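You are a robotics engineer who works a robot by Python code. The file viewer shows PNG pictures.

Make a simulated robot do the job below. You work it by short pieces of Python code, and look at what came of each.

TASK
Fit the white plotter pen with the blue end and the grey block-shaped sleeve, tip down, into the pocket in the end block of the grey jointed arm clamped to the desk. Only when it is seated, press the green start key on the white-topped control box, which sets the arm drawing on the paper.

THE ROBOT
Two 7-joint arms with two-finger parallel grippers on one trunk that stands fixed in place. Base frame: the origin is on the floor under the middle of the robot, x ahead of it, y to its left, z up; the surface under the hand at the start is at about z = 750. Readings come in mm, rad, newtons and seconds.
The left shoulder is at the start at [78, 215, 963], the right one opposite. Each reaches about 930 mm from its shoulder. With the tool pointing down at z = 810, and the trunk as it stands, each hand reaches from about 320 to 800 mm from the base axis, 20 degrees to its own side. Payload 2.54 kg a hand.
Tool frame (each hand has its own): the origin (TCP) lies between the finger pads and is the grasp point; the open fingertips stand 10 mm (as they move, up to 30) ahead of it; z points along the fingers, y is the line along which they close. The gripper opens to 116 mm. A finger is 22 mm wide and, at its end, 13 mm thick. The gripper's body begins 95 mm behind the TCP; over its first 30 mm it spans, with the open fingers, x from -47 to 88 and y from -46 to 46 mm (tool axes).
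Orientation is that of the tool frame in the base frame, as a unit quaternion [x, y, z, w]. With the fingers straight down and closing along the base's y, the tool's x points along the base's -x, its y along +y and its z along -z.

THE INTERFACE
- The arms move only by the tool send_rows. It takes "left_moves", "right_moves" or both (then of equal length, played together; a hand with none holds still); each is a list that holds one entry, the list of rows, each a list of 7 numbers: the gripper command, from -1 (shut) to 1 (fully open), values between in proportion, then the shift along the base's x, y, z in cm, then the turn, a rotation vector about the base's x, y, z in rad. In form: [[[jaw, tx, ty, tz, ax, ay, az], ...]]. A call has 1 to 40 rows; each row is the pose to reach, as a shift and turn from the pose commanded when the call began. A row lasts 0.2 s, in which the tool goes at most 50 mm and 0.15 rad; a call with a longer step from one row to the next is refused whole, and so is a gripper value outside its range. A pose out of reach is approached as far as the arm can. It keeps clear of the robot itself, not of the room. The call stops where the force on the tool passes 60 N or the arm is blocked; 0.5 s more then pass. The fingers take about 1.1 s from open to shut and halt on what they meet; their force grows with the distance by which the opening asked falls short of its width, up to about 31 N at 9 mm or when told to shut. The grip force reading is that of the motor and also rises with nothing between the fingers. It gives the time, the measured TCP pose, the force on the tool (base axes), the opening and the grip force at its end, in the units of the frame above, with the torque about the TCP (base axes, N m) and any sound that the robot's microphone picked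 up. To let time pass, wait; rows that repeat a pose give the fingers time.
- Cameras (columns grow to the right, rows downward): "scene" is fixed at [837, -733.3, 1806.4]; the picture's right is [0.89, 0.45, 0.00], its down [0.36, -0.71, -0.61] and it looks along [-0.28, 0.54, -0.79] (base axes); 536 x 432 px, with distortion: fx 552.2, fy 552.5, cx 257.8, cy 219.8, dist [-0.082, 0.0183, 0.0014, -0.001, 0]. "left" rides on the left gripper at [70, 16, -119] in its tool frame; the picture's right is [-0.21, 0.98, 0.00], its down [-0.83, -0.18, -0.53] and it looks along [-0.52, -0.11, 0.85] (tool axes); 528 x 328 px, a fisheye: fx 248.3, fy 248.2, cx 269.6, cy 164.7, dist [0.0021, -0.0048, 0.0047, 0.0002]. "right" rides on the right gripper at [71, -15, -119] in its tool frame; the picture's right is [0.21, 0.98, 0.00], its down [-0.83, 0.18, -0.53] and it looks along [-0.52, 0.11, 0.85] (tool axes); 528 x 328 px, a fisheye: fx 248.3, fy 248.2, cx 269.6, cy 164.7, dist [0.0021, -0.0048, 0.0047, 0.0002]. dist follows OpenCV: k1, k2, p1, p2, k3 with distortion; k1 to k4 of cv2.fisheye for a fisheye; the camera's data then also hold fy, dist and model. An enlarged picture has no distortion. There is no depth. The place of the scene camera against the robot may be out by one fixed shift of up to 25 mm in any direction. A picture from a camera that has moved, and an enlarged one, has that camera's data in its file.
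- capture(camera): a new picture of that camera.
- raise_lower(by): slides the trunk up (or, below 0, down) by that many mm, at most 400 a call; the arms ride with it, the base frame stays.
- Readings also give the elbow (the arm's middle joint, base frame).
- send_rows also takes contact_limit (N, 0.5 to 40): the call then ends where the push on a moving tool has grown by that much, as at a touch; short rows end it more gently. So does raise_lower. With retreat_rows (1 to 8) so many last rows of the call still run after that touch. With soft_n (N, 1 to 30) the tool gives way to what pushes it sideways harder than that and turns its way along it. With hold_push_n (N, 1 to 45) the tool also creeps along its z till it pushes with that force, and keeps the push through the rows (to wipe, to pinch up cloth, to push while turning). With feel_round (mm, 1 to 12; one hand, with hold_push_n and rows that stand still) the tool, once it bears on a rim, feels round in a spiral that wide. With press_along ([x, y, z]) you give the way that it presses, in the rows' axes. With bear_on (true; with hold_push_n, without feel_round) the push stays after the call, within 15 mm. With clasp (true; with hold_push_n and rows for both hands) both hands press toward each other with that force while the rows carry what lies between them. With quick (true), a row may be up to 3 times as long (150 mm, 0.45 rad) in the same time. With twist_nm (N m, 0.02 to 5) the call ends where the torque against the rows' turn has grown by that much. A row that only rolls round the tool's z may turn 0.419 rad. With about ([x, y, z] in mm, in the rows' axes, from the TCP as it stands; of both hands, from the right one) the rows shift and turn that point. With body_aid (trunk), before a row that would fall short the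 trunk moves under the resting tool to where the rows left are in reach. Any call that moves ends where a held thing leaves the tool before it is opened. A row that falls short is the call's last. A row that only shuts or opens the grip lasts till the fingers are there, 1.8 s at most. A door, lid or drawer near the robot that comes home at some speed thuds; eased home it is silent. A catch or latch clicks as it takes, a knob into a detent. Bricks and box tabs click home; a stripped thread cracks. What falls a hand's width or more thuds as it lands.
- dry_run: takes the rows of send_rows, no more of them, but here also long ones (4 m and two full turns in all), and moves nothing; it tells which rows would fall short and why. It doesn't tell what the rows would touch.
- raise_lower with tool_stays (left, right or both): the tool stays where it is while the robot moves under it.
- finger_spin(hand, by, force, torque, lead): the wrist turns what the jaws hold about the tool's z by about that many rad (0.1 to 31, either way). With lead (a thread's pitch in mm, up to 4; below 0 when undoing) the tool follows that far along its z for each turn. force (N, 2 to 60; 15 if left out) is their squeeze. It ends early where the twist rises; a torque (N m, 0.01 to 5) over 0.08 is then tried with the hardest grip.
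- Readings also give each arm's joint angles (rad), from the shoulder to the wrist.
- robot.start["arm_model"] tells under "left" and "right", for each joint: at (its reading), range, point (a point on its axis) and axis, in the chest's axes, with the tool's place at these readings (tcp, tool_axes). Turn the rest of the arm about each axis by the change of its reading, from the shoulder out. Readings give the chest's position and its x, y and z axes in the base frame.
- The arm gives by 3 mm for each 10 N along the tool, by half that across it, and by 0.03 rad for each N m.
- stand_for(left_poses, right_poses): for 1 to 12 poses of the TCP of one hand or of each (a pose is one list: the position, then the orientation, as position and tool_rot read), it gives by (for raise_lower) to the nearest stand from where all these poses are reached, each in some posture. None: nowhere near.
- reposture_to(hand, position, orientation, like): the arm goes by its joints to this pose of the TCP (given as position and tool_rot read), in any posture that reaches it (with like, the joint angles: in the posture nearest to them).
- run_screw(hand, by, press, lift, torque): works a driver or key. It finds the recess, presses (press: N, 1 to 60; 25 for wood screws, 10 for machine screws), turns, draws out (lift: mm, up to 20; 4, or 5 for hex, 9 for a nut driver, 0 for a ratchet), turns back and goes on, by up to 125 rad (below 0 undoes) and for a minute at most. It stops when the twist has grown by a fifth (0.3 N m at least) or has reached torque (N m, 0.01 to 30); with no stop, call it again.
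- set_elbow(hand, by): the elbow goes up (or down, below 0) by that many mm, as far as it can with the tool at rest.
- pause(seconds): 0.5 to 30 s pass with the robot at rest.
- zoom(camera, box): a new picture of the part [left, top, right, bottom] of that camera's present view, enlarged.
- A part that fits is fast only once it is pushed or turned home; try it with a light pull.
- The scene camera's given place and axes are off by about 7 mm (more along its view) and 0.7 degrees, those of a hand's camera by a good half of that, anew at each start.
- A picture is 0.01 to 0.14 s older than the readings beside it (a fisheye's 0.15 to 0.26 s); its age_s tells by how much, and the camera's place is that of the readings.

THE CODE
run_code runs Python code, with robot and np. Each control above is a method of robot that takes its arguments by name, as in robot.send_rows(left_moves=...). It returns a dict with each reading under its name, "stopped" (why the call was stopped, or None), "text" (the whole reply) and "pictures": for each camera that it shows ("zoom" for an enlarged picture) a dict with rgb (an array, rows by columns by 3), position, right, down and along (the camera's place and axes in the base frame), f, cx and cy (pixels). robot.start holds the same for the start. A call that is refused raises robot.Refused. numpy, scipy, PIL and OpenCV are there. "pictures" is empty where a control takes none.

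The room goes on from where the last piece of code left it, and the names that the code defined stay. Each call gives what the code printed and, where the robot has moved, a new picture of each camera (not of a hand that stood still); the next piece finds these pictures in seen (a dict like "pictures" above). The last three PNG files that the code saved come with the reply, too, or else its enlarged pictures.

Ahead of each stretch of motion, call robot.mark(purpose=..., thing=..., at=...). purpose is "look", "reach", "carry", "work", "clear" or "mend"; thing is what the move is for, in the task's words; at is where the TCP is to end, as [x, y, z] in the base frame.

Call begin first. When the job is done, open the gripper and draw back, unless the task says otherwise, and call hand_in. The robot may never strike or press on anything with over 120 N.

Request:
begin()

```text
The code runs in /workdir/runs/start0.
time_s: 0.0
left_position: [435.0, 207.9, 991.6]
left_tool_rot: [0.0, 1.0, 0.0, 0.0]
left_wrist_force: [0.6, 0.1, 0.3]
left_ft_torque: [0.01, -0.01, -0.01]
left_opening: 115.8
left_gripper_force: 0.0
left_joint angles: [-0.445, 2.353, 0.935, 1.866, -0.815, 1.634, -2.293]
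left_elbow: [197.0, 454.4, 1189.9]
right_position: [435.9, -202.5, 1004.0]
right_tool_rot: [0.001, 1.0, 0.001, 0.0]
right_wrist_force: [-0.2, 0.5, 0.7]
right_ft_torque: [-0.03, 0.0, -0.03]
right_opening: 116.0
right_gripper_force: 0.1
right_joint angles: [2.075, 0.864, -1.381, 1.834, -1.063, 2.011, -2.021]
right_elbow: [288.8, -466.2, 1085.2]
trunk travel left (down, up): [-200.0, 89.0]
chest position: [48.7, -0.9, 964.9]
chest axes: [[1.0, -0.0002, 0.0], [0.0002, 1.0, 0.0], [0.0, 0.0, 1.0]]
at 0 s; pictures: scene, right, left
```

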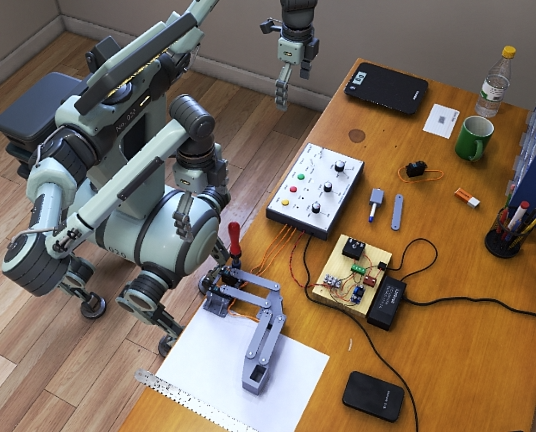

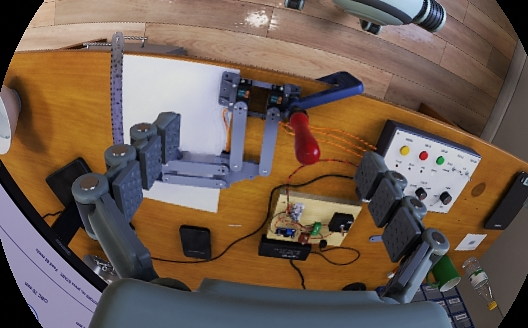

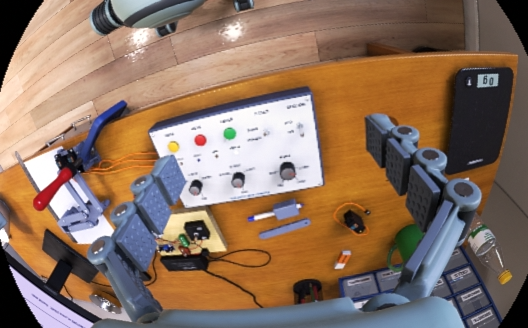

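```python
import json
from PIL import Image
print({k:v for k,v in robot.start.items() if k not in ('pictures','text')})
for c,p in robot.start['pictures'].items():
    print(c,{k:v for k,v in p.items() if k!='rgb'})
Z={}
Z['s_pen']=robot.zoom(camera='scene',box=[345,170,425,240])['pictures']['zoom']
Z['s_arm']=robot.zoom(camera='scene',box=[215,320,305,400])['pictures']['zoom']
Z['l_pen']=robot.zoom(camera='left',box=[235,185,325,245])['pictures']['zoom']
for k,p in Z.items():
    print(k,p['rgb'].shape,{a:b for a,b in p.items() if a!='rgb'})
```

```text
{'stopped': None, 'time_s': 0.0, 'left_position': [435.0, 207.9, 991.6], 'left_tool_rot': [0.0, 1.0, 0.0, 0.0], 'left_wrist_force': [0.6, 0.1, 0.3], 'left_ft_torque': [0.01, -0.01, -0.01], 'left_opening': 115.8, 'left_gripper_force': 0.0, 'left_joint angles': [-0.445, 2.353, 0.935, 1.866, -0.815, 1.634, -2.293], 'left_elbow': [197.0, 454.4, 1189.9], 'right_position': [435.9, -202.5, 1004.0], 'right_tool_rot': [0.001, 1.0, 0.001, 0.0], 'right_wrist_force': [-0.2, 0.5, 0.7], 'right_ft_torque': [-0.03, 0.0, -0.03], 'right_opening': 116.0, 'right_gripper_force': 0.1, 'right_joint angles': [2.075, 0.864, -1.381, 1.834, -1.063, 2.011, -2.021], 'right_elbow': [288.8, -466.2, 1085.2], 'trunk travel left (down, up)': [-200.0, 89.0], 'chest position': [48.7, -0.9, 964.9], 'chest axes': [[1.0, -0.0002, 0.0], [0.0002, 1.0, 0.0], [0.0, 0.0, 1.0]], 'arm_model': {'left': {'at': [-0.44488, 2.3527, 0.93462, 1.86628, -0.81594, 1.6338, -2.29301], 'range': [[-1.15192, 2.96706], [-0.40143, 2.56563], [-2.56563, 2.56563], [0.03491, 2.51327], [-2.86234, 2.86234], [-2.00713, 2.00713], [-3.00197, 3.00197]], 'point': [[30.0, 150.6, 0.0], [30.0, 215.0, 0.0], [61.8, 289.5, 66.8], [151.8, 452.0, 227.8], [233.9, 380.8, 248.3], [386.4, 207.7, 262.9],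 [386.5, 207.7, 207.9]], 'axis': [[0.0, -1.0, 0.0], [0.9026, 0.0, -0.4304], [-0.3033, -0.7096, -0.636], [0.5446, 0.4186, -0.7267], [-0.6597, 0.7489, -0.063], [0.7504, 0.661, 0.0003], [-0.0003, -0.0001, 1.0]], 'slides': [False, False, False, False, False, False, False], 'tcp': [386.5, 207.7, 27.9], 'tool_axes': [[-1.0, 0.0001, -0.0003], [0.0001, 1.0, 0.0001], [0.0003, 0.0001, -1.0]]}, 'right': {'at': [2.07502, 0.86411, -1.3809, 1.83347, -1.06325, 2.00992, -2.02196], 'range': [[-1.15192, 2.96706], [-0.40143, 2.56563], [-2.56563, 2.56563], [0.03491, 2.51327], [-2.86234, 2.86234], [-2.00713, 2.00713], [-3.00197, 3.00197]], 'point': [[30.0, -150.6, 0.0], [30.0, -215.0, 0.0], [89.7, -294.9, 32.9], [240.2, -468.4, 120.3], [297.2, -391.3, 175.5], [388.7, -203.3, 274.1], [388.7, -203.2, 219.1]], 'axis': [[0.0, -1.0, 0.0], [0.4831, 0.0, -0.8756], [0.5685, -0.7605, 0.3137], [-0.6001, -0.1225, 0.7905], [0.3958, 0.8133, 0.4265], [-0.8992, 0.4375, 0.0001], [0.0006, 0.0014, -1.0]], 'slides': [False, False, False, False, False, False, False], 'tcp': [388.8, -203.0, 39.1], 'tool_axes': [[-1.0, 0.0018, -0.0006], [0.0018, 1.0, 0.0014], [0.0006, 0.0014, -1.0]]}}}
scene {'position': array([ 837. , -733.3, 1806.4]), 'right': array([0.8912, 0.4537, 0.    ]), 'down': array([ 0.3605, -0.7082, -0.6071]), 'along': array([-0.2754,  0.541 , -0.7946]), 'f': 552.2, 'cx': 257.8, 'cy': 219.8, 'fy': 552.5, 'dist': array([-0.082 ,  0.0183,  0.0014, -0.001 ,  0.    ]), 'model': 'radial', 'age_s': 0.093}
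right {'position': array([ 366. , -218.6, 1122.4]), 'right': array([-2.144e-01,  9.767e-01,  8.000e-04]), 'down': array([0.8249, 0.1806, 0.5356]), 'along': array([ 0.5231,  0.1155, -0.8445]), 'f': 248.3, 'cx': 269.6, 'cy': 164.7, 'fy': 248.2, 'dist': array([ 0.0021, -0.0048,  0.0047,  0.0002]), 'model': 'fisheye', 'age_s': 0.257}
left {'position': array([ 364.6,  221.7, 1109.2]), 'right': array([0.215 , 0.9766, 0.0013]), 'down': array([ 0.8257, -0.1825,  0.5339]), 'along': array([ 0.5216, -0.1137, -0.8455]), 'f': 248.3, 'cx': 269.6, 'cy': 164.7, 'fy': 248.2, 'dist': array([ 0.0021, -0.0048,  0.0047,  0.0002]), 'model': 'fisheye', 'age_s': 0.192}
s_pen (434, 536, 3) {'position': array([ 837. , -733.3, 1806.4]), 'right': array([0.8912, 0.4537, 0.    ]), 'down': array([ 0.3605, -0.7082, -0.6071]), 'along': array([-0.2754,  0.541 , -0.7946]), 'f': 3394.5, 'cx': -519.6, 'cy': 309.4, 'age_s': 0.093}
s_arm (434, 536, 3) {'position': array([ 837. , -733.3, 1806.4]), 'right': array([0.8912, 0.4537, 0.    ]), 'down': array([ 0.3605, -0.7082, -0.6071]), 'along': array([-0.2754,  0.541 , -0.7946]), 'f': 2949.8, 'cx': 255.6, 'cy': -536.1, 'age_s': 0.093}
l_pen (528, 528, 3) {'position': array([ 364.6,  221.7, 1109.2]), 'right': array([0.215 , 0.9766, 0.0013]), 'down': array([ 0.8257, -0.1825,  0.5339]), 'along': array([ 0.5216, -0.1137, -0.8455]), 'f': 1387.7, 'cx': 201.3, 'cy': -29.8, 'age_s': 0.192}
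at 0 s; pictures: 002_zoom.png, 003_zoom.png, 004_zoom.png
```

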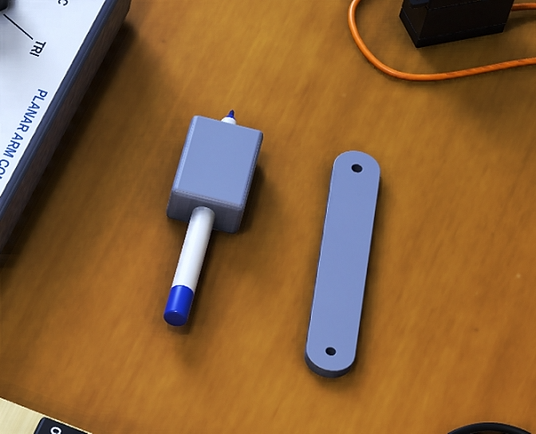

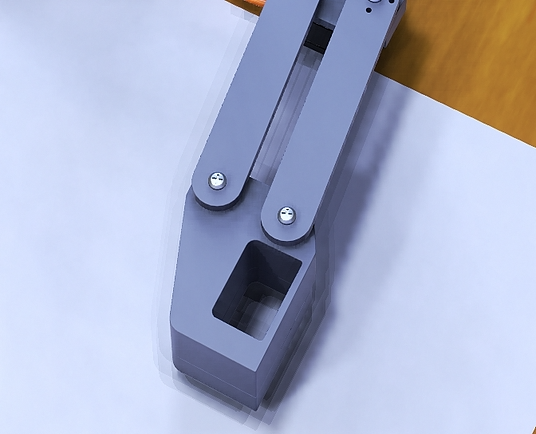

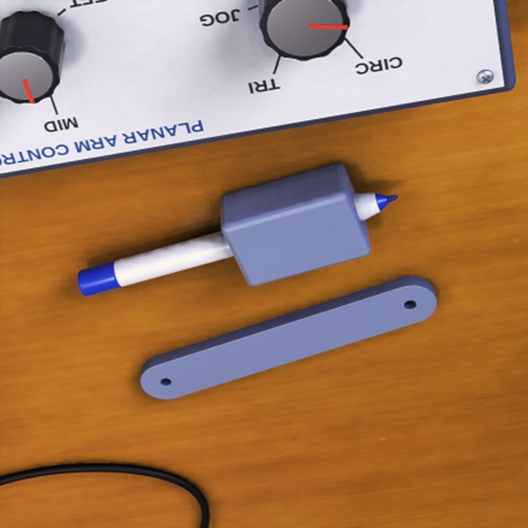

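```python
Z['r_arm']=robot.zoom(camera='right',box=[120,120,240,220])['pictures']['zoom']
Z['l_arm']=robot.zoom(camera='left',box=[30,160,130,260])['pictures']['zoom']
Z['s_box']=robot.zoom(camera='scene',box=[260,135,375,245])['pictures']['zoom']
for k,p in Z.items():
    print(k,p['rgb'].shape,{a:b for a,b in p.items() if a!='rgb'})
```

```text
s_pen (434, 536, 3) {'position': array([ 837. , -733.3, 1806.4]), 'right': array([0.8912, 0.4537, 0.    ]), 'down': array([ 0.3605, -0.7082, -0.6071]), 'along': array([-0.2754,  0.541 , -0.7946]), 'f': 3394.5, 'cx': -519.6, 'cy': 309.4, 'age_s': 0.093}
s_arm (434, 536, 3) {'position': array([ 837. , -733.3, 1806.4]), 'right': array([0.8912, 0.4537, 0.    ]), 'down': array([ 0.3605, -0.7082, -0.6071]), 'along': array([-0.2754,  0.541 , -0.7946]), 'f': 2949.8, 'cx': 255.6, 'cy': -536.1, 'age_s': 0.093}
l_pen (528, 528, 3) {'position': array([ 364.6,  221.7, 1109.2]), 'right': array([0.215 , 0.9766, 0.0013]), 'down': array([ 0.8257, -0.1825,  0.5339]), 'along': array([ 0.5216, -0.1137, -0.8455]), 'f': 1387.7, 'cx': 201.3, 'cy': -29.8, 'age_s': 0.192}
r_arm (528, 528, 3) {'position': array([ 366. , -218.6, 1122.4]), 'right': array([-2.144e-01,  9.767e-01,  8.000e-04]), 'down': array([0.8249, 0.1806, 0.5356]), 'along': array([ 0.5231,  0.1155, -0.8445]), 'f': 908.1, 'cx': 636.6, 'cy': 240.7, 'age_s': 0.257}
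l_arm (528, 528, 3) {'position': array([ 364.6,  221.7, 1109.2]), 'right': array([0.215 , 0.9766, 0.0013]), 'down': array([ 0.8257, -0.1825,  0.5339]), 'along': array([ 0.5216, -0.1137, -0.8455]), 'f': 563.2, 'cx': 882.6, 'cy': 96.1, 'age_s': 0.192}
s_box (434, 536, 3) {'position': array([ 837. , -733.3, 1806.4]), 'right': array([0.8912, 0.4537, 0.    ]), 'down': array([ 0.3605, -0.7082, -0.6071]), 'along': array([-0.2754,  0.541 , -0.7946]), 'f': 2165.7, 'cx': 32.3, 'cy': 334.7, 'age_s': 0.093}
at 0 s; pictures: 005_zoom.png, 006_zoom.png, 007_zoom.png
```

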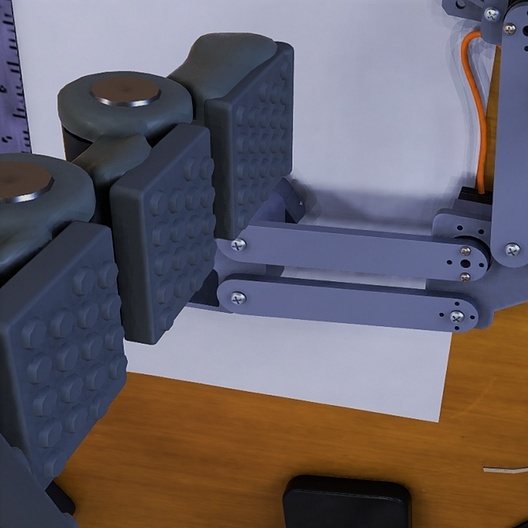

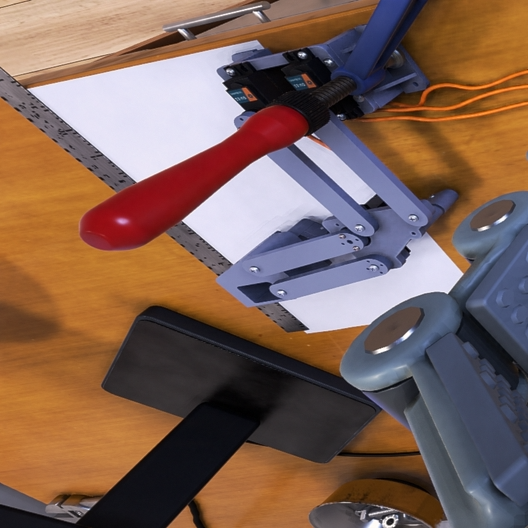

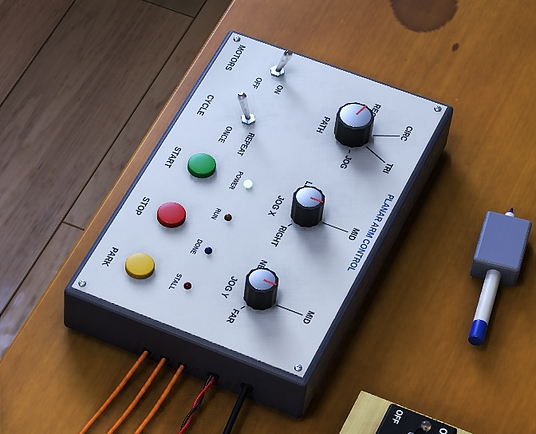

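```python
import cv2
from scipy.spatial.transform import Rotation as Rot
from scipy.optimize import least_squares
def ray(p,u,v):
    m=p.get('model')
    if m=='fisheye':
        K=np.array([[p['f'],0,p['cx']],[0,p['fy'],p['cy']],[0,0,1.]])
        xy=cv2.fisheye.undistortPoints(np.array([[[u,v]]],float),K,np.array(p['dist'],float))[0,0]
    elif m=='radial':
        K=np.array([[p['f'],0,p['cx']],[0,p['fy'],p['cy']],[0,0,1.]])
        xy=cv2.undistortPoints(np.array([[[u,v]]],float),K,np.array(p['dist'],float))[0,0]
    else:
        xy=[(u-p['cx'])/p['f'],(v-p['cy'])/p['f']]
    d=xy[0]*np.array(p['right'])+xy[1]*np.array(p['down'])+np.array(p['along'])
    return np.array(p['position'],float),d/np.linalg.norm(d)
def onz(p,u,v,z):
    o,d=ray(p,u,v); return o+d*(z-o[2])/d[2]
def tri(*obs):
    A=np.zeros((3,3));b=np.zeros(3);R=[ray(*o) for o in obs]
    for o,d in R:
        M=np.eye(3)-np.outer(d,d);A+=M;b+=M@o
    X=np.linalg.solve(A,b)
    return X,[round(float(np.linalg.norm(np.cross(X-o,d))),1) for o,d in R]
def proj(p,X):
    d=np.array(X,float)-p['position']
    M=np.array([p['right'],p['down'],p['along']]).T
    c=np.linalg.solve(M,d)
    m=p.get('model')
    if m=='fisheye':
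        r=np.hypot(c[0],c[1]);th=np.arctan2(r,c[2]);k=p['dist']
        td=th*(1+k[0]*th**2+k[1]*th**4+k[2]*th**6+k[3]*th**8)
        return np.array([p['cx']+p['f']*td*c[0]/r,p['cy']+p['fy']*td*c[1]/r])
    if m=='radial':
        K=np.array([[p['f'],0,p['cx']],[0,p['fy'],p['cy']],[0,0,1.]])
        return cv2.projectPoints(c[None],np.zeros(3),np.zeros(3),K,np.array(p['dist'],float))[0][0,0]
    return np.array([p['cx']+p['f']*c[0]/c[2],p['cy']+p['f']*c[1]/c[2]])
np.set_printoptions(precision=1,suppress=True)
S,L=Z['s_pen'],Z['l_pen']
print('tip',tri((S,232.5,111),(L,398,197)))
print('link hole1',tri((S,357,168),(L,410,304)))
print('link hole2',tri((S,331,351),(L,166,382)))
print('end',tri((S,175,318),(L,82,283)))
print('top corners')
print(tri((S,194,117),(L,352,194)),tri((S,263,131),(L,369,252)),tri((S,243,207),(L,248,285)),tri((S,172,192),(L,227,228)))
print('screws')
print(tri((Z['s_arm'],217,180),(Z['r_arm'],238,244),(Z['l_arm'],255,269)),tri((Z['s_arm'],217,180),(Z['r_arm'],238,244)))
print(tri((Z['s_arm'],287,214),(Z['r_arm'],238,297),(Z['l_arm'],282,292)),tri((Z['s_arm'],287,214),(Z['r_arm'],238,297)))
print(tri((Z['r_arm'],238,297),(Z['l_arm'],282,292)),tri((Z['r_arm'],238,244),(Z['l_arm'],255,269)))
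P=robot.start['pictures']
print('green',tri((Z['s_box'],202,164),(P['left'],230,133),(P['right'],441,160)))
print('red handle',tri((P['scene'],234,226),(P['left'],40,202),(P['right'],309,155)))
Z['l_box']=robot.zoom(camera='left',box=[150,90,320,210])['pictures']['zoom']
Z['s_pock']=robot.zoom(camera='scene',box=[235,355,280,400])['pictures']['zoom']
Z['s_sleeve']=robot.zoom(camera='scene',box=[358,183,398,225])['pictures']['zoom']
```

```text
tip (array([697.5, 220.4, 744. ]), [1.8, 1.8])
link hole1 (array([752.8, 217.2, 741.1]), [1.6, 1.6])
link hole2 (array([772.5, 120.4, 743.5]), [2.4, 2.4])
end (array([712.3, 104.2, 747.2]), [3.5, 3.5])
top corners
(array([685.8, 204.9, 750.8]), [1.1, 1.1]) (array([713. , 207.3, 752.8]), [2.4, 2.4]) (array([718.7, 163.6, 754.5]), [3.1, 3.1]) (array([691.1, 160.9, 752.6]), [2.0, 2.0])
screws
(array([ 613.4, -344.6,  794.3]), [9.2, 5.8, 8.9]) (array([ 618.2, -341.8,  783.2]), [3.6, 3.6])
(array([ 642.2, -345.1,  794.4]), [9.1, 5.7, 8.9]) (array([ 647.4, -342.1,  783.8]), [3.4, 3.4])
(array([ 629.1, -336.9,  805.2]), [1.5, 1.5]) (array([ 601. , -336.4,  805.4]), [1.4, 1.4])
green (array([503.6, 138.4, 780.7]), [11.5, 6.3, 10.5])
red handle (array([ 480.1, -158.3,  912.7]), [10.7, 9.0, 5.2])
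at 0 s; pictures: 008_zoom.png, 009_zoom.png, 010_zoom.png
```

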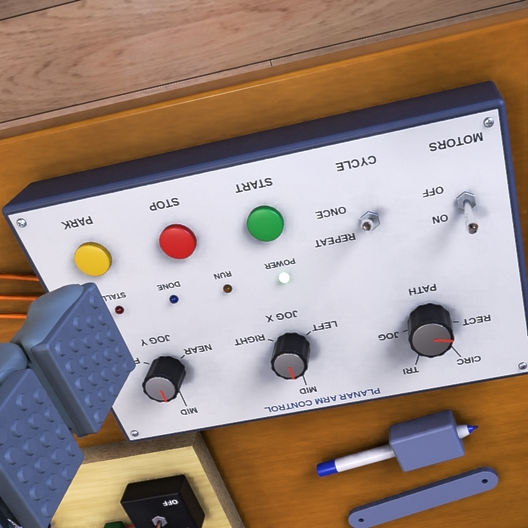

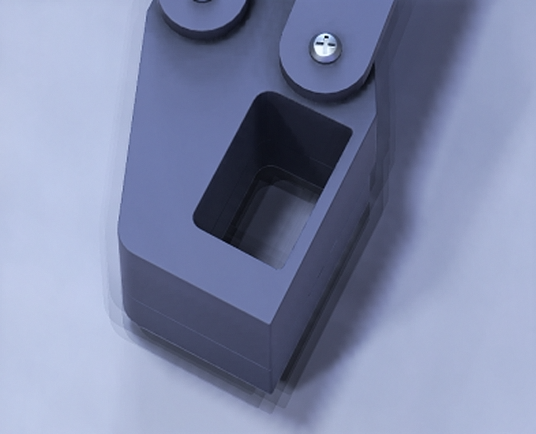

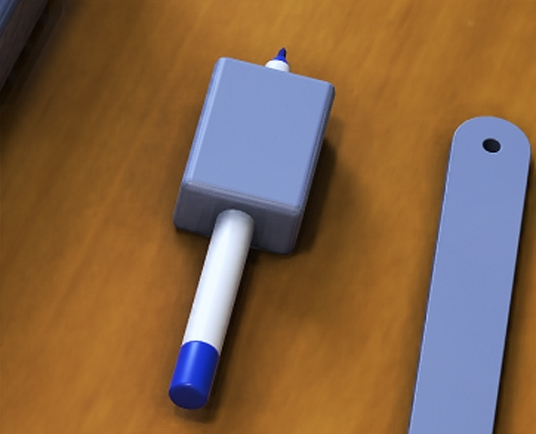

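```python
Z['r_box']=robot.zoom(camera='right',box=[380,115,490,225])['pictures']['zoom']
Z['r_base']=robot.zoom(camera='right',box=[205,65,315,190])['pictures']['zoom']
Z['s_base']=robot.zoom(camera='scene',box=[195,255,295,335])['pictures']['zoom']
```

```text
at 0 s; pictures: 011_zoom.png, 012_zoom.png, 013_zoom.png
```

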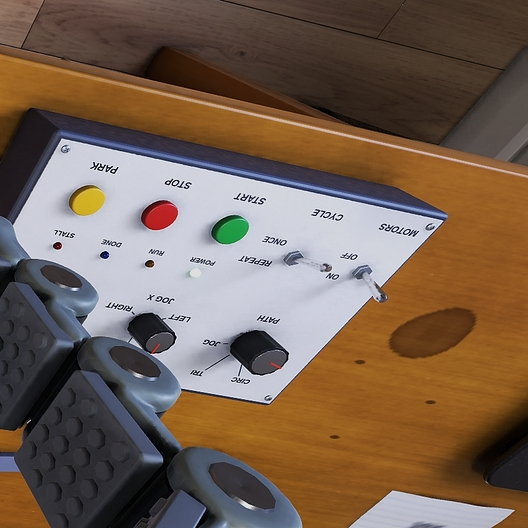

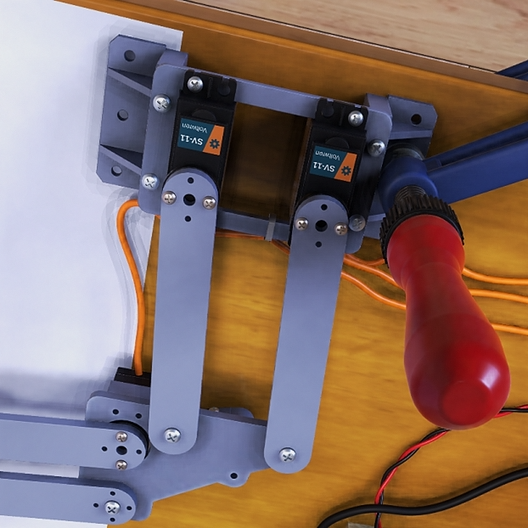

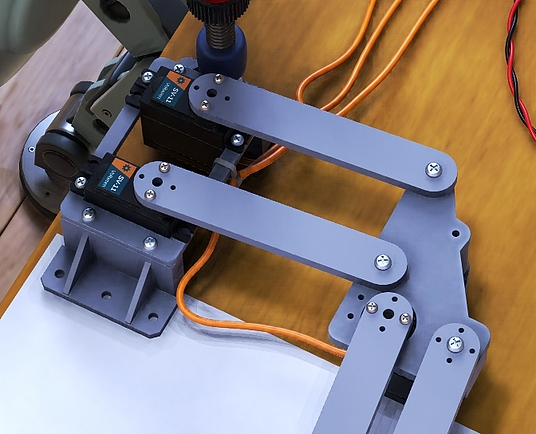

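```python
Z['s_lh']=robot.zoom(camera='scene',box=[245,20,335,120])['pictures']['zoom']
Z['s_rh']=robot.zoom(camera='scene',box=[145,155,235,250])['pictures']['zoom']
Z['r_wide']=robot.zoom(camera='right',box=[20,120,200,300])['pictures']['zoom']
for k,n in (('s_lh','left'),('s_rh','right')):
    t=np.array(robot.start[n+'_position'])
    print(k,proj(Z[k],t),proj(Z[k],t+[0,58,-10]),proj(Z[k],t+[0,-58,-10]),proj(Z[k],P[n]['position']))
```

```text
s_lh [256.  273.2] [299.3 228.2] [209.  350.8] [153.1  33.4]
s_rh [294.6 215.2] [366.4 136.4] [222.7 330.3] [ 86.1 -18. ]
at 0 s; pictures: 014_zoom.png, 015_zoom.png, 016_zoom.png
```

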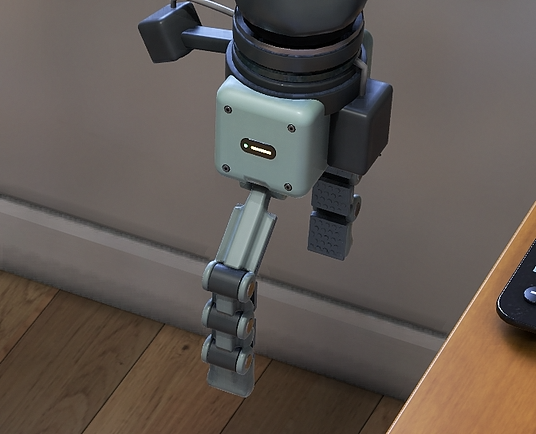

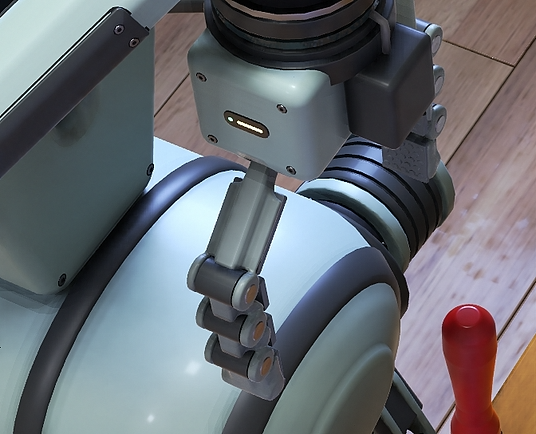

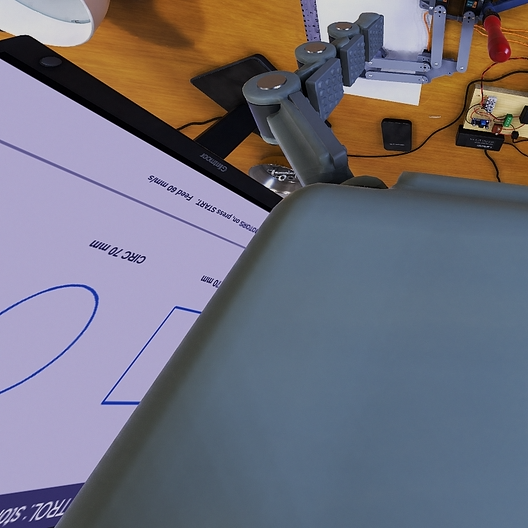

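```python
obs={
'green':[('s_box',202,164),('l_box',265,223),('r_box',231,230)],
'red':[('s_box',171,214),('l_box',178,241),('r_box',160,215)],
'yellow':[('s_box',140,265),('l_box',92,259),('r_box',87,200)],
'sc1':[('s_box',82,283),('l_box',21,222),('r_box',65,149)],
'sc2':[('s_box',236,39),('l_box',488,122),('r_box',429,227)],
'sc3':[('s_box',437,108),('l_box',522,366),('r_box',268,399)],
'sc4':[('s_box',298,368),('l_box',135,433)],
'stall':[('s_box',187,286),('l_box',119,310),('r_box',57,246)],
'done':[('s_box',208,251),('l_box',174,299),('r_box',105,255)],
'run':[('s_box',228,217),('l_box',227,289),('r_box',150,264)],
'A':[('s_arm',217,180),('r_arm',238,244),('l_arm',255,269)],
'B':[('s_arm',287,214),('r_arm',238,297),('l_arm',282,292)],
'E1':[('s_base',383,262),('r_base',172,436),('l_arm',361,228)],
'E2':[('s_base',433,170),('r_base',287,455),('l_arm',412,218)],
'F':[('s_base',455,344),('r_base',112,508),('l_arm',373,267)],
'h1':[('s_base',60,273),('r_base',129,55)],
'h2':[('s_base',107,295),('r_base',123,115)],
'h3':[('s_base',154,316),('r_base',116,171)],
'tip':[('s_pen',232.5,111),('l_pen',398,197)],
'lk1':[('s_pen',357,168),('l_pen',410,304)],
'lk2':[('s_pen',331,351),('l_pen',166,382)],
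}
known=[('s_lh',326,257,np.array(robot.start['left_position'])+[0,58,-10]),('s_rh',408,178,np.array(robot.start['right_position'])+[0,58,-10]),
       ('s_lh',230,394,np.array(robot.start['left_position'])+[0,-69,-10]),('s_rh',250,392,np.array(robot.start['right_position'])+[0,-69,-10])]
def corr(p,c,hand=None):
    # c: 3 shift, 3 rotvec(deg), in the camera's own axes
    q=dict(p);M=np.array([p['right'],p['down'],p['along']]).T
    U,_,Vt=np.linalg.svd(M);M=U@Vt
    q['position']=np.array(p['position'])+M@c[:3]
    M2=M@Rot.from_rotvec(np.radians(c[3:6])).as_matrix()
    q['right'],q['down'],q['along']=M2.T
    return q
names=list(obs)
X0=np.array([tri(*[(Z[k],u,v) for k,u,v in obs[n]])[0] for n in names])
def res(x):
    C={'s':x[0:6],'l':x[6:12],'r':x[12:18]};X=x[18:].reshape(-1,3);r=[]
    Q={k:corr(p,C[k[0]]) for k,p in Z.items()}
    for i,n in enumerate(names):
        for k,u,v in obs[n]:
            r+=list((proj(Q[k],X[i])-[u,v])/1.0)
    for k,u,v,Xk in known:
        r+=list((proj(Q[k],Xk)-[u,v])/8.0)
    r+=list(C['s'][:3]/15)+list(C['s'][3:]/0.5)
    for h in 'lr': r+=list(C[h][:3]/2.5)+list(C[h][3:]/0.3)
    return np.array(r)
sol=least_squares(res,np.r_[np.zeros(18),X0.ravel()])
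np.set_printoptions(precision=2,suppress=True)
C={'s':sol.x[0:6],'l':sol.x[6:12],'r':sol.x[12:18]}
print(C, np.sqrt(np.mean(sol.fun**2)))
XX=dict(zip(names,sol.x[18:].reshape(-1,3)))
for n in names: print(n,XX[n])
print(sol.fun[-26:])
Q={k:corr(p,C[k[0]]) for k,p in Z.items()}
```

```text
{'s': array([-13.77, -17.2 ,   2.5 ,  -0.02,  -0.13,   0.08]), 'l': array([ 0.23, -1.34,  0.47,  0.06,  0.03,  0.06]), 'r': array([-0.9 ,  0.85, -1.14,  0.01,  0.11,  0.14])} 0.30473413018102025
green [495.23 136.64 793.11]
red [495.26  90.97 792.46]
yellow [495.36  44.89 792.62]
sc1 [469.66  18.06 790.43]
sc2 [469.57 250.42 791.12]
sc3 [610.59 250.41 792.31]
sc4 [611.14  18.31 790.58]
stall [527.52  44.77 791.09]
done [527.4   75.91 791.04]
run [527.34 105.55 791.76]
A [ 601.34 -337.53  803.17]
B [ 629.69 -337.84  803.14]
E1 [ 580.22 -224.98  803.29]
E2 [ 579.36 -179.6   803.86]
F [ 619.94 -244.22  803.76]
h1 [ 454.   -264.26  753.89]
h2 [ 475.84 -264.02  753.44]
h3 [ 497.43 -264.06  754.08]
tip [678.06 219.96 760.6 ]
lk1 [732.43 217.16 756.43]
lk2 [752.49 123.88 756.47]
[ 0.33 -0.06 -0.56 -0.29  0.08 -0.06 -0.32  0.09 -0.92 -1.15  0.17 -0.04
 -0.25  0.17  0.09 -0.54  0.19  0.2   0.12  0.21 -0.36  0.34 -0.46  0.04
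  0.37  0.48]
at 0 s; pictures: none, as the robot has not moved
```

```python
def zz(name,cam,box):
    Z[name]=robot.zoom(camera=cam,box=box)['pictures']['zoom']; Q[name]=corr(Z[name],C[cam[0]]); return Q[name]
zz('l_sl','left',[268,192,312,228])
zz('l_pk','left',[62,208,92,238])
S=Q['s_pock']
for z in (790,795,798):
    print(z,[onz(S,u,v,z) for u,v in [(189,224),(261,86),(358,127),(281,273),(272,319),(117,244)]])
X=onz(S,272,319,795)
for z in (770,765,760,755,750): print(z,proj(S,[X[0],X[1],z]))
S=Q['s_sleeve'];L=Q['l_pen']
print('tip',tri((S,283,48),(L,398,197)))
print('end',tri((S,188,393),(L,82,283)))
print(tri((S,220,58),(L,354,192)),tri((S,335,84),(L,369,250)),tri((S,302,211),(L,248,285)),tri((S,184,183),(L,227,225)))
```

```text
790 [array([ 619.74, -379.26,  790.  ]), array([ 619.41, -346.62,  790.  ]), array([ 641.1 , -345.46,  790.  ]), array([ 640.92, -379.89,  790.  ]), array([ 643.58, -389.11,  790.  ]), array([ 608.71, -389.53,  790.  ])]
795 [array([ 620.7 , -380.95,  795.  ]), array([ 620.38, -348.47,  795.  ]), array([ 641.96, -347.32,  795.  ]), array([ 641.78, -381.58,  795.  ]), array([ 644.43, -390.76,  795.  ]), array([ 609.73, -391.17,  795.  ])]
798 [array([ 621.28, -381.97,  798.  ]), array([ 620.96, -349.58,  798.  ]), array([ 642.48, -348.43,  798.  ]), array([ 642.3 , -382.59,  798.  ]), array([ 644.94, -391.74,  798.  ]), array([ 610.34, -392.16,  798.  ])]
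770 [272.3  363.77]
765 [272.35 372.52]
760 [272.41 381.21]
755 [272.47 389.83]
750 [272.52 398.39]
tip (array([677.82, 219.99, 760.92]), [0.1, 0.1])
end (array([693.23, 108.43, 761.04]), [0.4, 0.4])
(array([666.47, 205.86, 766.67]), [1.0, 1.0]) (array([693.4 , 207.81, 767.71]), [0.7, 0.7]) (array([699.46, 165.58, 768.72]), [0.8, 0.8]) (array([671.83, 163.42, 767.16]), [0.2, 0.2])
at 0 s; pictures: 017_zoom.png, 018_zoom.png
```

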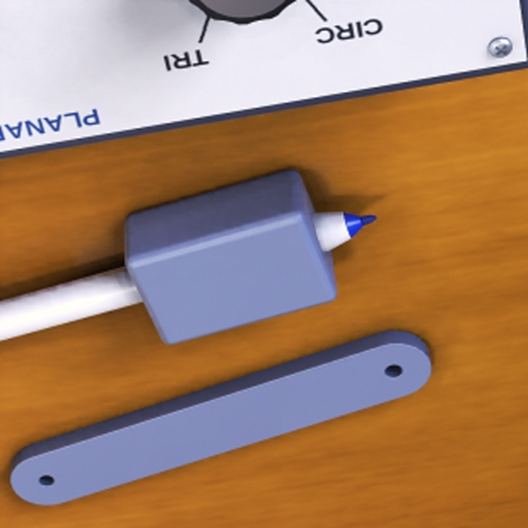

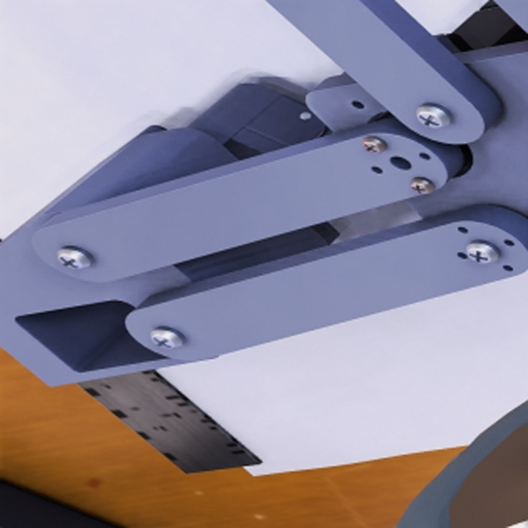

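```python
zz('s_brd','scene',[305,225,415,335])
zz('l_brd','left',[150,195,240,285])
zz('r_brd','right',[255,185,365,275])
PS={c:corr(P[c],C[c[0]]) for c in P}
print('monitor base',[onz(PS['right'],u,v,760) for u,v in [(45,180),(82,157),(88,172),(62,205)]])
print('monitor base L',[onz(Q['l_arm'],u,v,760) for u,v in [(148,307),(380,405),(330,462),(102,385)]])
print('handle',tri((Q['s_rh'],469,312),(Q['l_arm'],100,232),(Q['r_base'],467,400)))
for n,uv in dict(board1=(341,236),board2=(391,253),board3=(365,315),board4=(312,293)).items(): print(n,onz(PS['scene'],*uv,768))
```

```text
monitor base [array([ 758.36, -722.24,  760.  ]), array([ 655.82, -558.43,  760.  ]), array([ 692.78, -549.91,  760.  ]), array([ 833.67, -685.32,  760.  ])]
monitor base L [array([ 657.93, -557.66,  760.  ]), array([ 853.11, -457.28,  760.  ]), array([ 950.14, -602.94,  760.  ]), array([ 754.  , -720.88,  760.  ])]
handle (array([ 470.37, -156.05,  929.23]), [1.6, 1.9, 2.1])
board1 [647.7   30.42 768.  ]
board2 [768.25  37.76 768.  ]
board3 [ 770.11 -138.17  768.  ]
board4 [ 648.19 -139.82  768.  ]
at 0 s; pictures: 019_zoom.png, 020_zoom.png, 021_zoom.png
```

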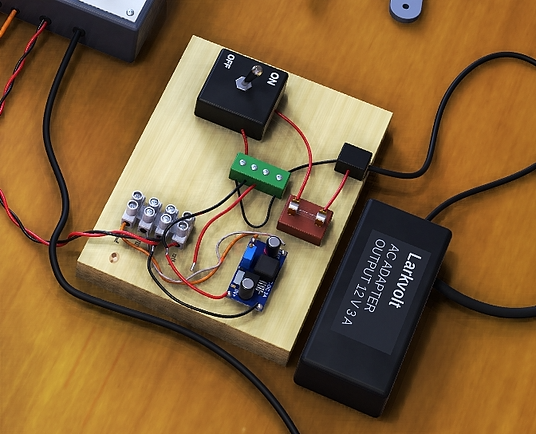

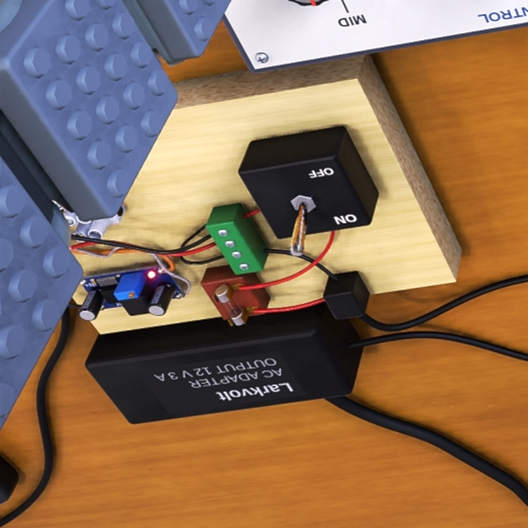

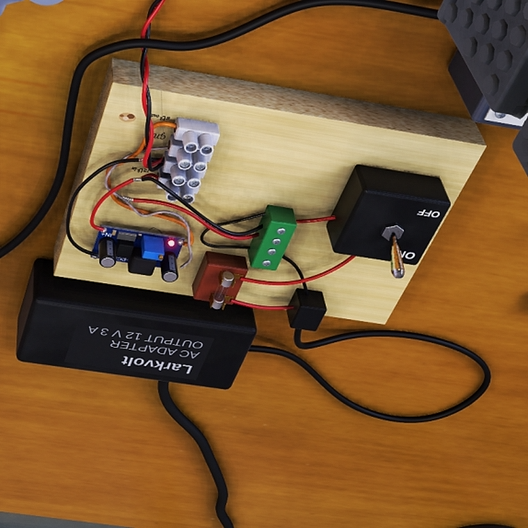

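```python
print('toggle',tri((Q['s_brd'],258,70),(Q['l_brd'],297,251),(Q['r_brd'],398,273)))
tip=np.array([677.8,220.0,761.]);end=np.array([693.2,108.4,761.])
a=(tip-end)/np.linalg.norm(tip-end)
def toolR(a,n,th):
    z=np.cos(th)*a-np.sin(th)*n; x=np.sin(th)*a+np.cos(th)*n
    return Rot.from_matrix(np.array([x,np.cross(z,x),z]).T)
TH=np.radians(50)
Rg=toolR(a,np.array([0,0,1.]),TH); Ri=toolR(np.array([0,0,-1.]),np.array([-1.,0,0]),TH)
print(Rg.as_matrix(),Ri.as_matrix())
cmd={'right':[np.array(robot.start['right_position']),Rot.from_quat(robot.start['right_tool_rot'])],
     'left':[np.array(robot.start['left_position']),Rot.from_quat(robot.start['left_tool_rot'])]}
def row(h,p,R,j):
    p0,R0=cmd[h]; return [float(j)]+list((np.array(p)-p0)/10)+list((R*R0.inv()).as_rotvec())
g=end+a*30-Rg.as_matrix()[:,2]*20
print(g)
r=robot.dry_run(right_moves=[[row('right',g-Rg.as_matrix()[:,2]*60,Rg,-.4),row('right',g,Rg,-.4),row('right',g+[0,0,120],Rg,-1),row('right',[615,-364,930],Ri,-1),row('right',[615,-364,840],Ri,-1)]])
print(r)
print(robot.stand_for(right_poses=[list(g)+list(Rg.as_quat()),[615,-364,840]+list(Ri.as_quat())]))
```

```text
toggle (array([694.86,   2.3 , 806.45]), [0.2, 0.5, 0.5])
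[[-0.1   0.99 -0.09]
 [ 0.76  0.14  0.64]
 [ 0.64  0.   -0.77]] [[-0.64  0.    0.77]
 [ 0.    1.    0.  ]
 [-0.77  0.   -0.64]]
[690.86 125.38 776.32]
{'stopped': None, 'text': 'every row is in reach', 'every row is in reach': '', 'pictures': {}}
{'stopped': None, 'text': 'by: None', 'by': None, 'pictures': {}}
at 0 s; pictures: scene
```

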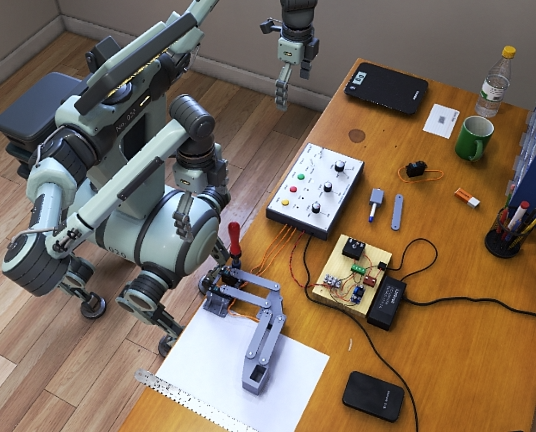

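```python
AM=robot.start['arm_model']
def fk(h,q,chest=np.array([48.7,-0.9,964.9])):
    m=AM[h];R=np.eye(3);t=np.zeros(3);pts=[];axs=[]
    for i in range(7):
        p=np.array(m['point'][i]);ax=np.array(m['axis'][i]);ax=ax/np.linalg.norm(ax)
        pts.append(R@p+t+chest);axs.append(R@ax)
        Ri_=Rot.from_rotvec(ax*(q[i]-m['at'][i])).as_matrix()
        t=R@(p-Ri_@p)+t;R=R@Ri_
    return R@np.array(m['tcp'])+t+chest,R@np.array(m['tool_axes']).T,np.array(pts),np.array(axs)
def ik(h,q,p,R,chest=np.array([48.7,-0.9,964.9]),it=30):
    q=np.array(q,float);rg=np.array(AM[h]['range'])
    for _ in range(it):
        t,M,pts,axs=fk(h,q,chest)
        e=np.r_[(p-t)/300,(R*Rot.from_matrix(M).inv()).as_rotvec()]
        J=np.vstack([np.cross(axs,t-pts).T/300,axs.T])
        q=np.clip(q+J.T@np.linalg.solve(J@J.T+1e-4*np.eye(6),e),rg[:,0],rg[:,1])
    return q,np.linalg.norm(e)*300
from scipy.spatial.transform import Slerp
def segd(a_,b_,p):
    t=np.clip(np.dot(p-a_,b_-a_)/np.dot(b_-a_,b_-a_),0,1);return np.linalg.norm(a_+t*(b_-a_)-p)
H=np.array([470,-156,920.])
def sim(h,q,way,chest=np.array([48.7,-0.9,964.9]),n=5):
    for (p0,R0),(p1,R1) in zip(way[:-1],way[1:]):
        sl=Slerp([0,1],Rot.concatenate([R0,R1]))
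        for k,s in enumerate(np.linspace(0,1,4*n+1)[1:]):
            q,e=ik(h,q,np.array(p0)*(1-s)+np.array(p1)*s,sl(s),chest,8)
            if k%4==3:
                t,M,pts,_=fk(h,q,chest)
                print(np.round(t),q,round(e,1),'elb',np.round(pts[3]),'wr',np.round(pts[5]),'d',round(min(segd(pts[1],pts[3],H),segd(pts[3],pts[5],H),segd(pts[5],t,H))))
        print()
    return q
q0=robot.start['right_joint angles']
zg=Rg.as_matrix()[:,2]
way=[cmd['right'],(g-zg*70,Rg),(g,Rg),(g+[0,0,150],Rg),([615,-364,930],Ri),([615,-364,840],Ri)]
sim('right',q0,way)
print(robot.stand_for(right_poses=[list(g)+list(Rg.as_quat())])['text'],robot.stand_for(right_poses=[[615,-364,840]+list(Ri.as_quat())])['text'])
```

```text
[ 488. -146.  969.] [ 1.99  0.72 -1.45  1.66 -1.05  1.87 -1.8 ] 0.0 elb [ 329. -433. 1078.] wr [ 511. -173. 1201.] d 53
[540. -89. 934.] [ 1.9   0.59 -1.5   1.46 -1.03  1.73 -1.61] 0.0 elb [ 364. -394. 1063.] wr [ 578. -148. 1159.] d 98
[593. -33. 900.] [ 1.81  0.46 -1.53  1.25 -1.    1.6  -1.44] 0.0 elb [ 393. -352. 1041.] wr [ 635. -124. 1112.] d 169
[645.  24. 865.] [ 1.71  0.31 -1.54  1.02 -0.97  1.46 -1.29] 0.0 elb [ 414. -305. 1014.] wr [ 681.  -99. 1062.] d 140
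[697.  81. 830.] [ 1.63  0.14 -1.54  0.74 -0.93  1.33 -1.16] 0.0 elb [ 427. -245.  986.] wr [ 718.  -69. 1010.] d 90

[696.  90. 819.] [ 1.61  0.13 -1.54  0.74 -0.94  1.31 -1.16] 0.0 elb [ 428. -240.  980.] wr [716. -60. 999.] d 81
[695.  99. 808.] [ 1.6   0.11 -1.55  0.74 -0.94  1.29 -1.16] 0.0 elb [ 429. -234.  975.] wr [715. -51. 988.] d 73
[693. 108. 798.] [ 1.58  0.09 -1.55  0.73 -0.95  1.28 -1.16] 0.0 elb [ 429. -228.  970.] wr [714. -42. 978.] d 64
[692. 116. 787.] [ 1.57  0.07 -1.55  0.72 -0.95  1.26 -1.16] 0.0 elb [ 429. -222.  964.] wr [713. -33. 967.] d 55
[691. 125. 776.] [ 1.55  0.05 -1.56  0.71 -0.96  1.24 -1.17] 0.0 elb [ 429. -215.  959.] wr [712. -24. 956.] d 46

[691. 125. 806.] [ 1.6   0.05 -1.55  0.7  -0.95  1.28 -1.14] 0.0 elb [ 429. -214.  974.] wr [712. -24. 986.] d 62
[691. 125. 836.] [ 1.64  0.04 -1.54  0.69 -0.94  1.32 -1.12] 0.0 elb [ 428. -211.  990.] wr [ 712.  -24. 1016.] d 78
[691. 125. 866.] [ 1.68  0.03 -1.52  0.65 -0.92  1.36 -1.11] 0.0 elb [ 427. -206. 1005.] wr [ 712.  -24. 1046.] d 94
[691. 125. 896.] [ 1.73  0.01 -1.51  0.6  -0.91  1.41 -1.1 ] 0.0 elb [ 424. -199. 1021.] wr [ 712.  -24. 1076.] d 110
[691. 125. 926.] [ 1.77 -0.03 -1.5   0.53 -0.9   1.46 -1.11] 0.0 elb [ 421. -187. 1036.] wr [ 712.  -24. 1106.] d 125

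[676.  28. 927.] [ 1.86  0.23 -1.58  0.92 -1.04  1.48 -1.27] 0.0 elb [ 410. -277. 1062.] wr [ 674.  -76. 1138.] d 176
[661. -70. 928.] [ 1.95  0.47 -1.64  1.26 -1.23  1.46 -1.46] 0.0 elb [ 378. -357. 1081.] wr [ 622. -130. 1152.] d 204
[ 645. -168.  929.] [ 2.02  0.73 -1.7   1.58 -1.45  1.41 -1.69] 0.0 elb [ 327. -434. 1082.] wr [ 559. -192. 1146.] d 167
[ 630. -266.  929.] [ 2.07  1.02 -1.75  1.85 -1.7   1.31 -1.98] 0.0 elb [ 256. -504. 1057.] wr [ 494. -269. 1121.] d 176
[ 615. -364.  930.] [ 2.07  1.36 -1.78  2.01 -1.91  1.1  -2.39] 0.0 elb [ 162. -554. 1006.] wr [ 435. -364. 1081.] d 231

[ 615. -364.  912.] [ 2.04  1.37 -1.8   2.03 -1.95  1.07 -2.37] 0.0 elb [ 160. -555. 1001.] wr [ 435. -364. 1063.] d 225
[ 615. -364.  894.] [ 2.02  1.38 -1.82  2.04 -1.99  1.03 -2.35] 0.0 elb [ 158. -556.  997.] wr [ 435. -364. 1045.] d 221
[ 615. -364.  876.] [ 1.99  1.39 -1.84  2.06 -2.03  1.   -2.32] 0.0 elb [ 156. -557.  993.] wr [ 435. -364. 1027.] d 216
[ 615. -364.  858.] [ 1.96  1.39 -1.86  2.06 -2.08  0.96 -2.3 ] 0.0 elb [ 155. -557.  990.] wr [ 435. -364. 1009.] d 213
[ 615. -364.  840.] [ 1.93  1.4  -1.88  2.07 -2.13  0.93 -2.27] 0.0 elb [ 155. -557.  987.] wr [ 435. -364.  991.] d 210

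by: None by: 0.0
at 0 s; pictures: scene
```

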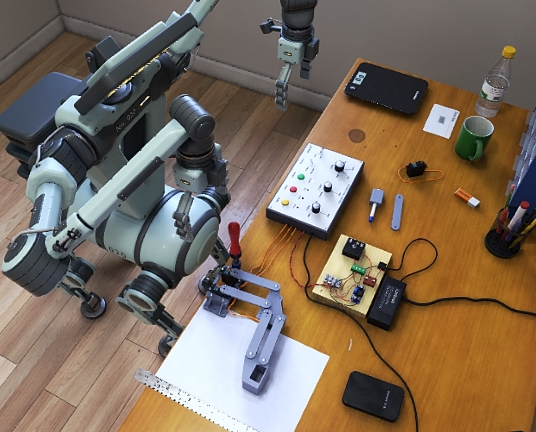

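```python
zz('s_rarm','scene',[0,80,250,320])
def nullstep(h,q,p,R,chest,ds):
    t,M,pts,axs=fk(h,q,chest)
    J=np.vstack([np.cross(axs,t-pts).T/300,axs.T]);n=np.linalg.svd(J)[2][-1]
    if fk(h,q+n*1e-3,chest)[2][3][2]<pts[3][2]: n=-n
    return ik(h,q+n*ds,p,R,chest,10)
for th in (45,50,57):
  R_=toolR(a,np.array([0,0,1.]),np.radians(th)); g_=end+a*28-R_.as_matrix()[:,2]*20
  for dz in (0,70):
    ch=np.array([48.7,-0.9,964.9+dz])
    q,e=ik('right',[1.55,0.05,-1.56,0.71,-0.96,1.24,-1.17],g_,R_,ch)
    print(th,dz)
    for k in range(9):
        t,M,pts,_=fk('right',q,ch)
        if k%2==0: print('  ',q,round(e,1),np.round(pts[3]),round(min(segd(pts[1],pts[3],H),segd(pts[3],pts[5],H))))
        q,e=nullstep('right',q,g_,R_,ch,0.25)
```

```text
45 0
   [ 1.51  0.09 -1.52  0.73 -0.92  1.22 -1.21] 0.0 [ 429. -228.  946.] 45
   [ 1.63  0.08 -1.84  0.73 -0.58  1.14 -1.3 ] 0.0 [ 429. -224.  980.] 63
   [ 1.73  0.03 -2.14  0.73 -0.22  1.09 -1.42] 0.0 [ 426. -211. 1011.] 79
   [ 1.82 -0.04 -2.45  0.73  0.14  1.09 -1.55] 0.0 [ 421. -189. 1035.] 95
   [ 1.84 -0.08 -2.57  0.73  0.29  1.1  -1.61] 2.3 [ 418. -178. 1043.] 101
45 70
   [ 1.41  0.06 -1.53  0.66 -0.94  1.17 -1.31] 0.0 [ 425. -218.  980.] 60
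   [ 1.52  0.05 -1.85  0.66 -0.59  1.09 -1.39] 0.0 [ 428. -214. 1010.] 80
   [ 1.61  0.01 -2.16  0.66 -0.23  1.05 -1.5 ] 0.0 [ 429. -202. 1038.] 99
   [ 1.69 -0.06 -2.46  0.67  0.14  1.05 -1.63] 0.0 [ 427. -182. 1060.] 114
   [ 1.71 -0.09 -2.57  0.67  0.27  1.05 -1.67] 2.2 [ 425. -173. 1066.] 118
50 0
   [ 1.55  0.06 -1.56  0.71 -0.96  1.24 -1.17] 0.0 [ 429. -216.  959.] 47
   [ 1.67  0.04 -1.88  0.71 -0.61  1.16 -1.26] 0.0 [ 428. -211.  992.] 69
   [ 1.77 -0.01 -2.19  0.71 -0.26  1.11 -1.37] 0.0 [ 424. -197. 1021.] 89
   [ 1.85 -0.09 -2.49  0.71  0.1   1.1  -1.5 ] 0.0 [ 418. -174. 1044.] 106
   [ 1.86 -0.11 -2.57  0.71  0.2   1.11 -1.53] 2.3 [ 416. -167. 1048.] 110
50 70
   [ 1.45  0.04 -1.58  0.66 -0.98  1.18 -1.25] 0.0 [ 427. -209.  992.] 68
   [ 1.55  0.02 -1.9   0.66 -0.63  1.1  -1.33] 0.0 [ 429. -204. 1023.] 91
   [ 1.65 -0.03 -2.21  0.66 -0.27  1.06 -1.44] 0.0 [ 428. -190. 1050.] 110
   [ 1.72 -0.1  -2.51  0.66  0.1   1.05 -1.56] 0.0 [ 424. -169. 1070.] 126
   [ 1.73 -0.12 -2.57  0.66  0.17  1.05 -1.59] 2.3 [ 423. -163. 1074.] 129
57 0
   [ 1.6  -0.   -1.62  0.66 -1.    1.29 -1.12] 0.0 [ 428. -195.  975.] 56
   [ 1.71 -0.02 -1.94  0.66 -0.66  1.21 -1.2 ] 0.0 [ 426. -189. 1006.] 80
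   [ 1.8  -0.08 -2.25  0.66 -0.3   1.16 -1.3 ] 0.0 [ 420. -173. 1032.] 102
   [ 1.87 -0.16 -2.55  0.66  0.06  1.14 -1.42] 0.0 [ 412. -151. 1051.] 121
   [ 1.88 -0.16 -2.57  0.66  0.08  1.14 -1.43] 2.1 [ 412. -150. 1052.] 122
57 70
   [ 1.5  -0.01 -1.64  0.64 -1.03  1.21 -1.18] 0.0 [ 427. -191. 1008.] 83
   [ 1.6  -0.04 -1.96  0.64 -0.68  1.13 -1.26] 0.0 [ 428. -184. 1037.] 106
   [ 1.69 -0.09 -2.27  0.64 -0.32  1.08 -1.36] 0.0 [ 425. -169. 1062.] 126
   [ 1.75 -0.16 -2.57  0.64  0.04  1.07 -1.47] 0.1 [ 420. -148. 1080.] 143
   [ 1.75 -0.17 -2.57  0.64  0.04  1.07 -1.47] 2.2 [ 419. -148. 1080.] 143
at 0 s; pictures: 028_zoom.png
```

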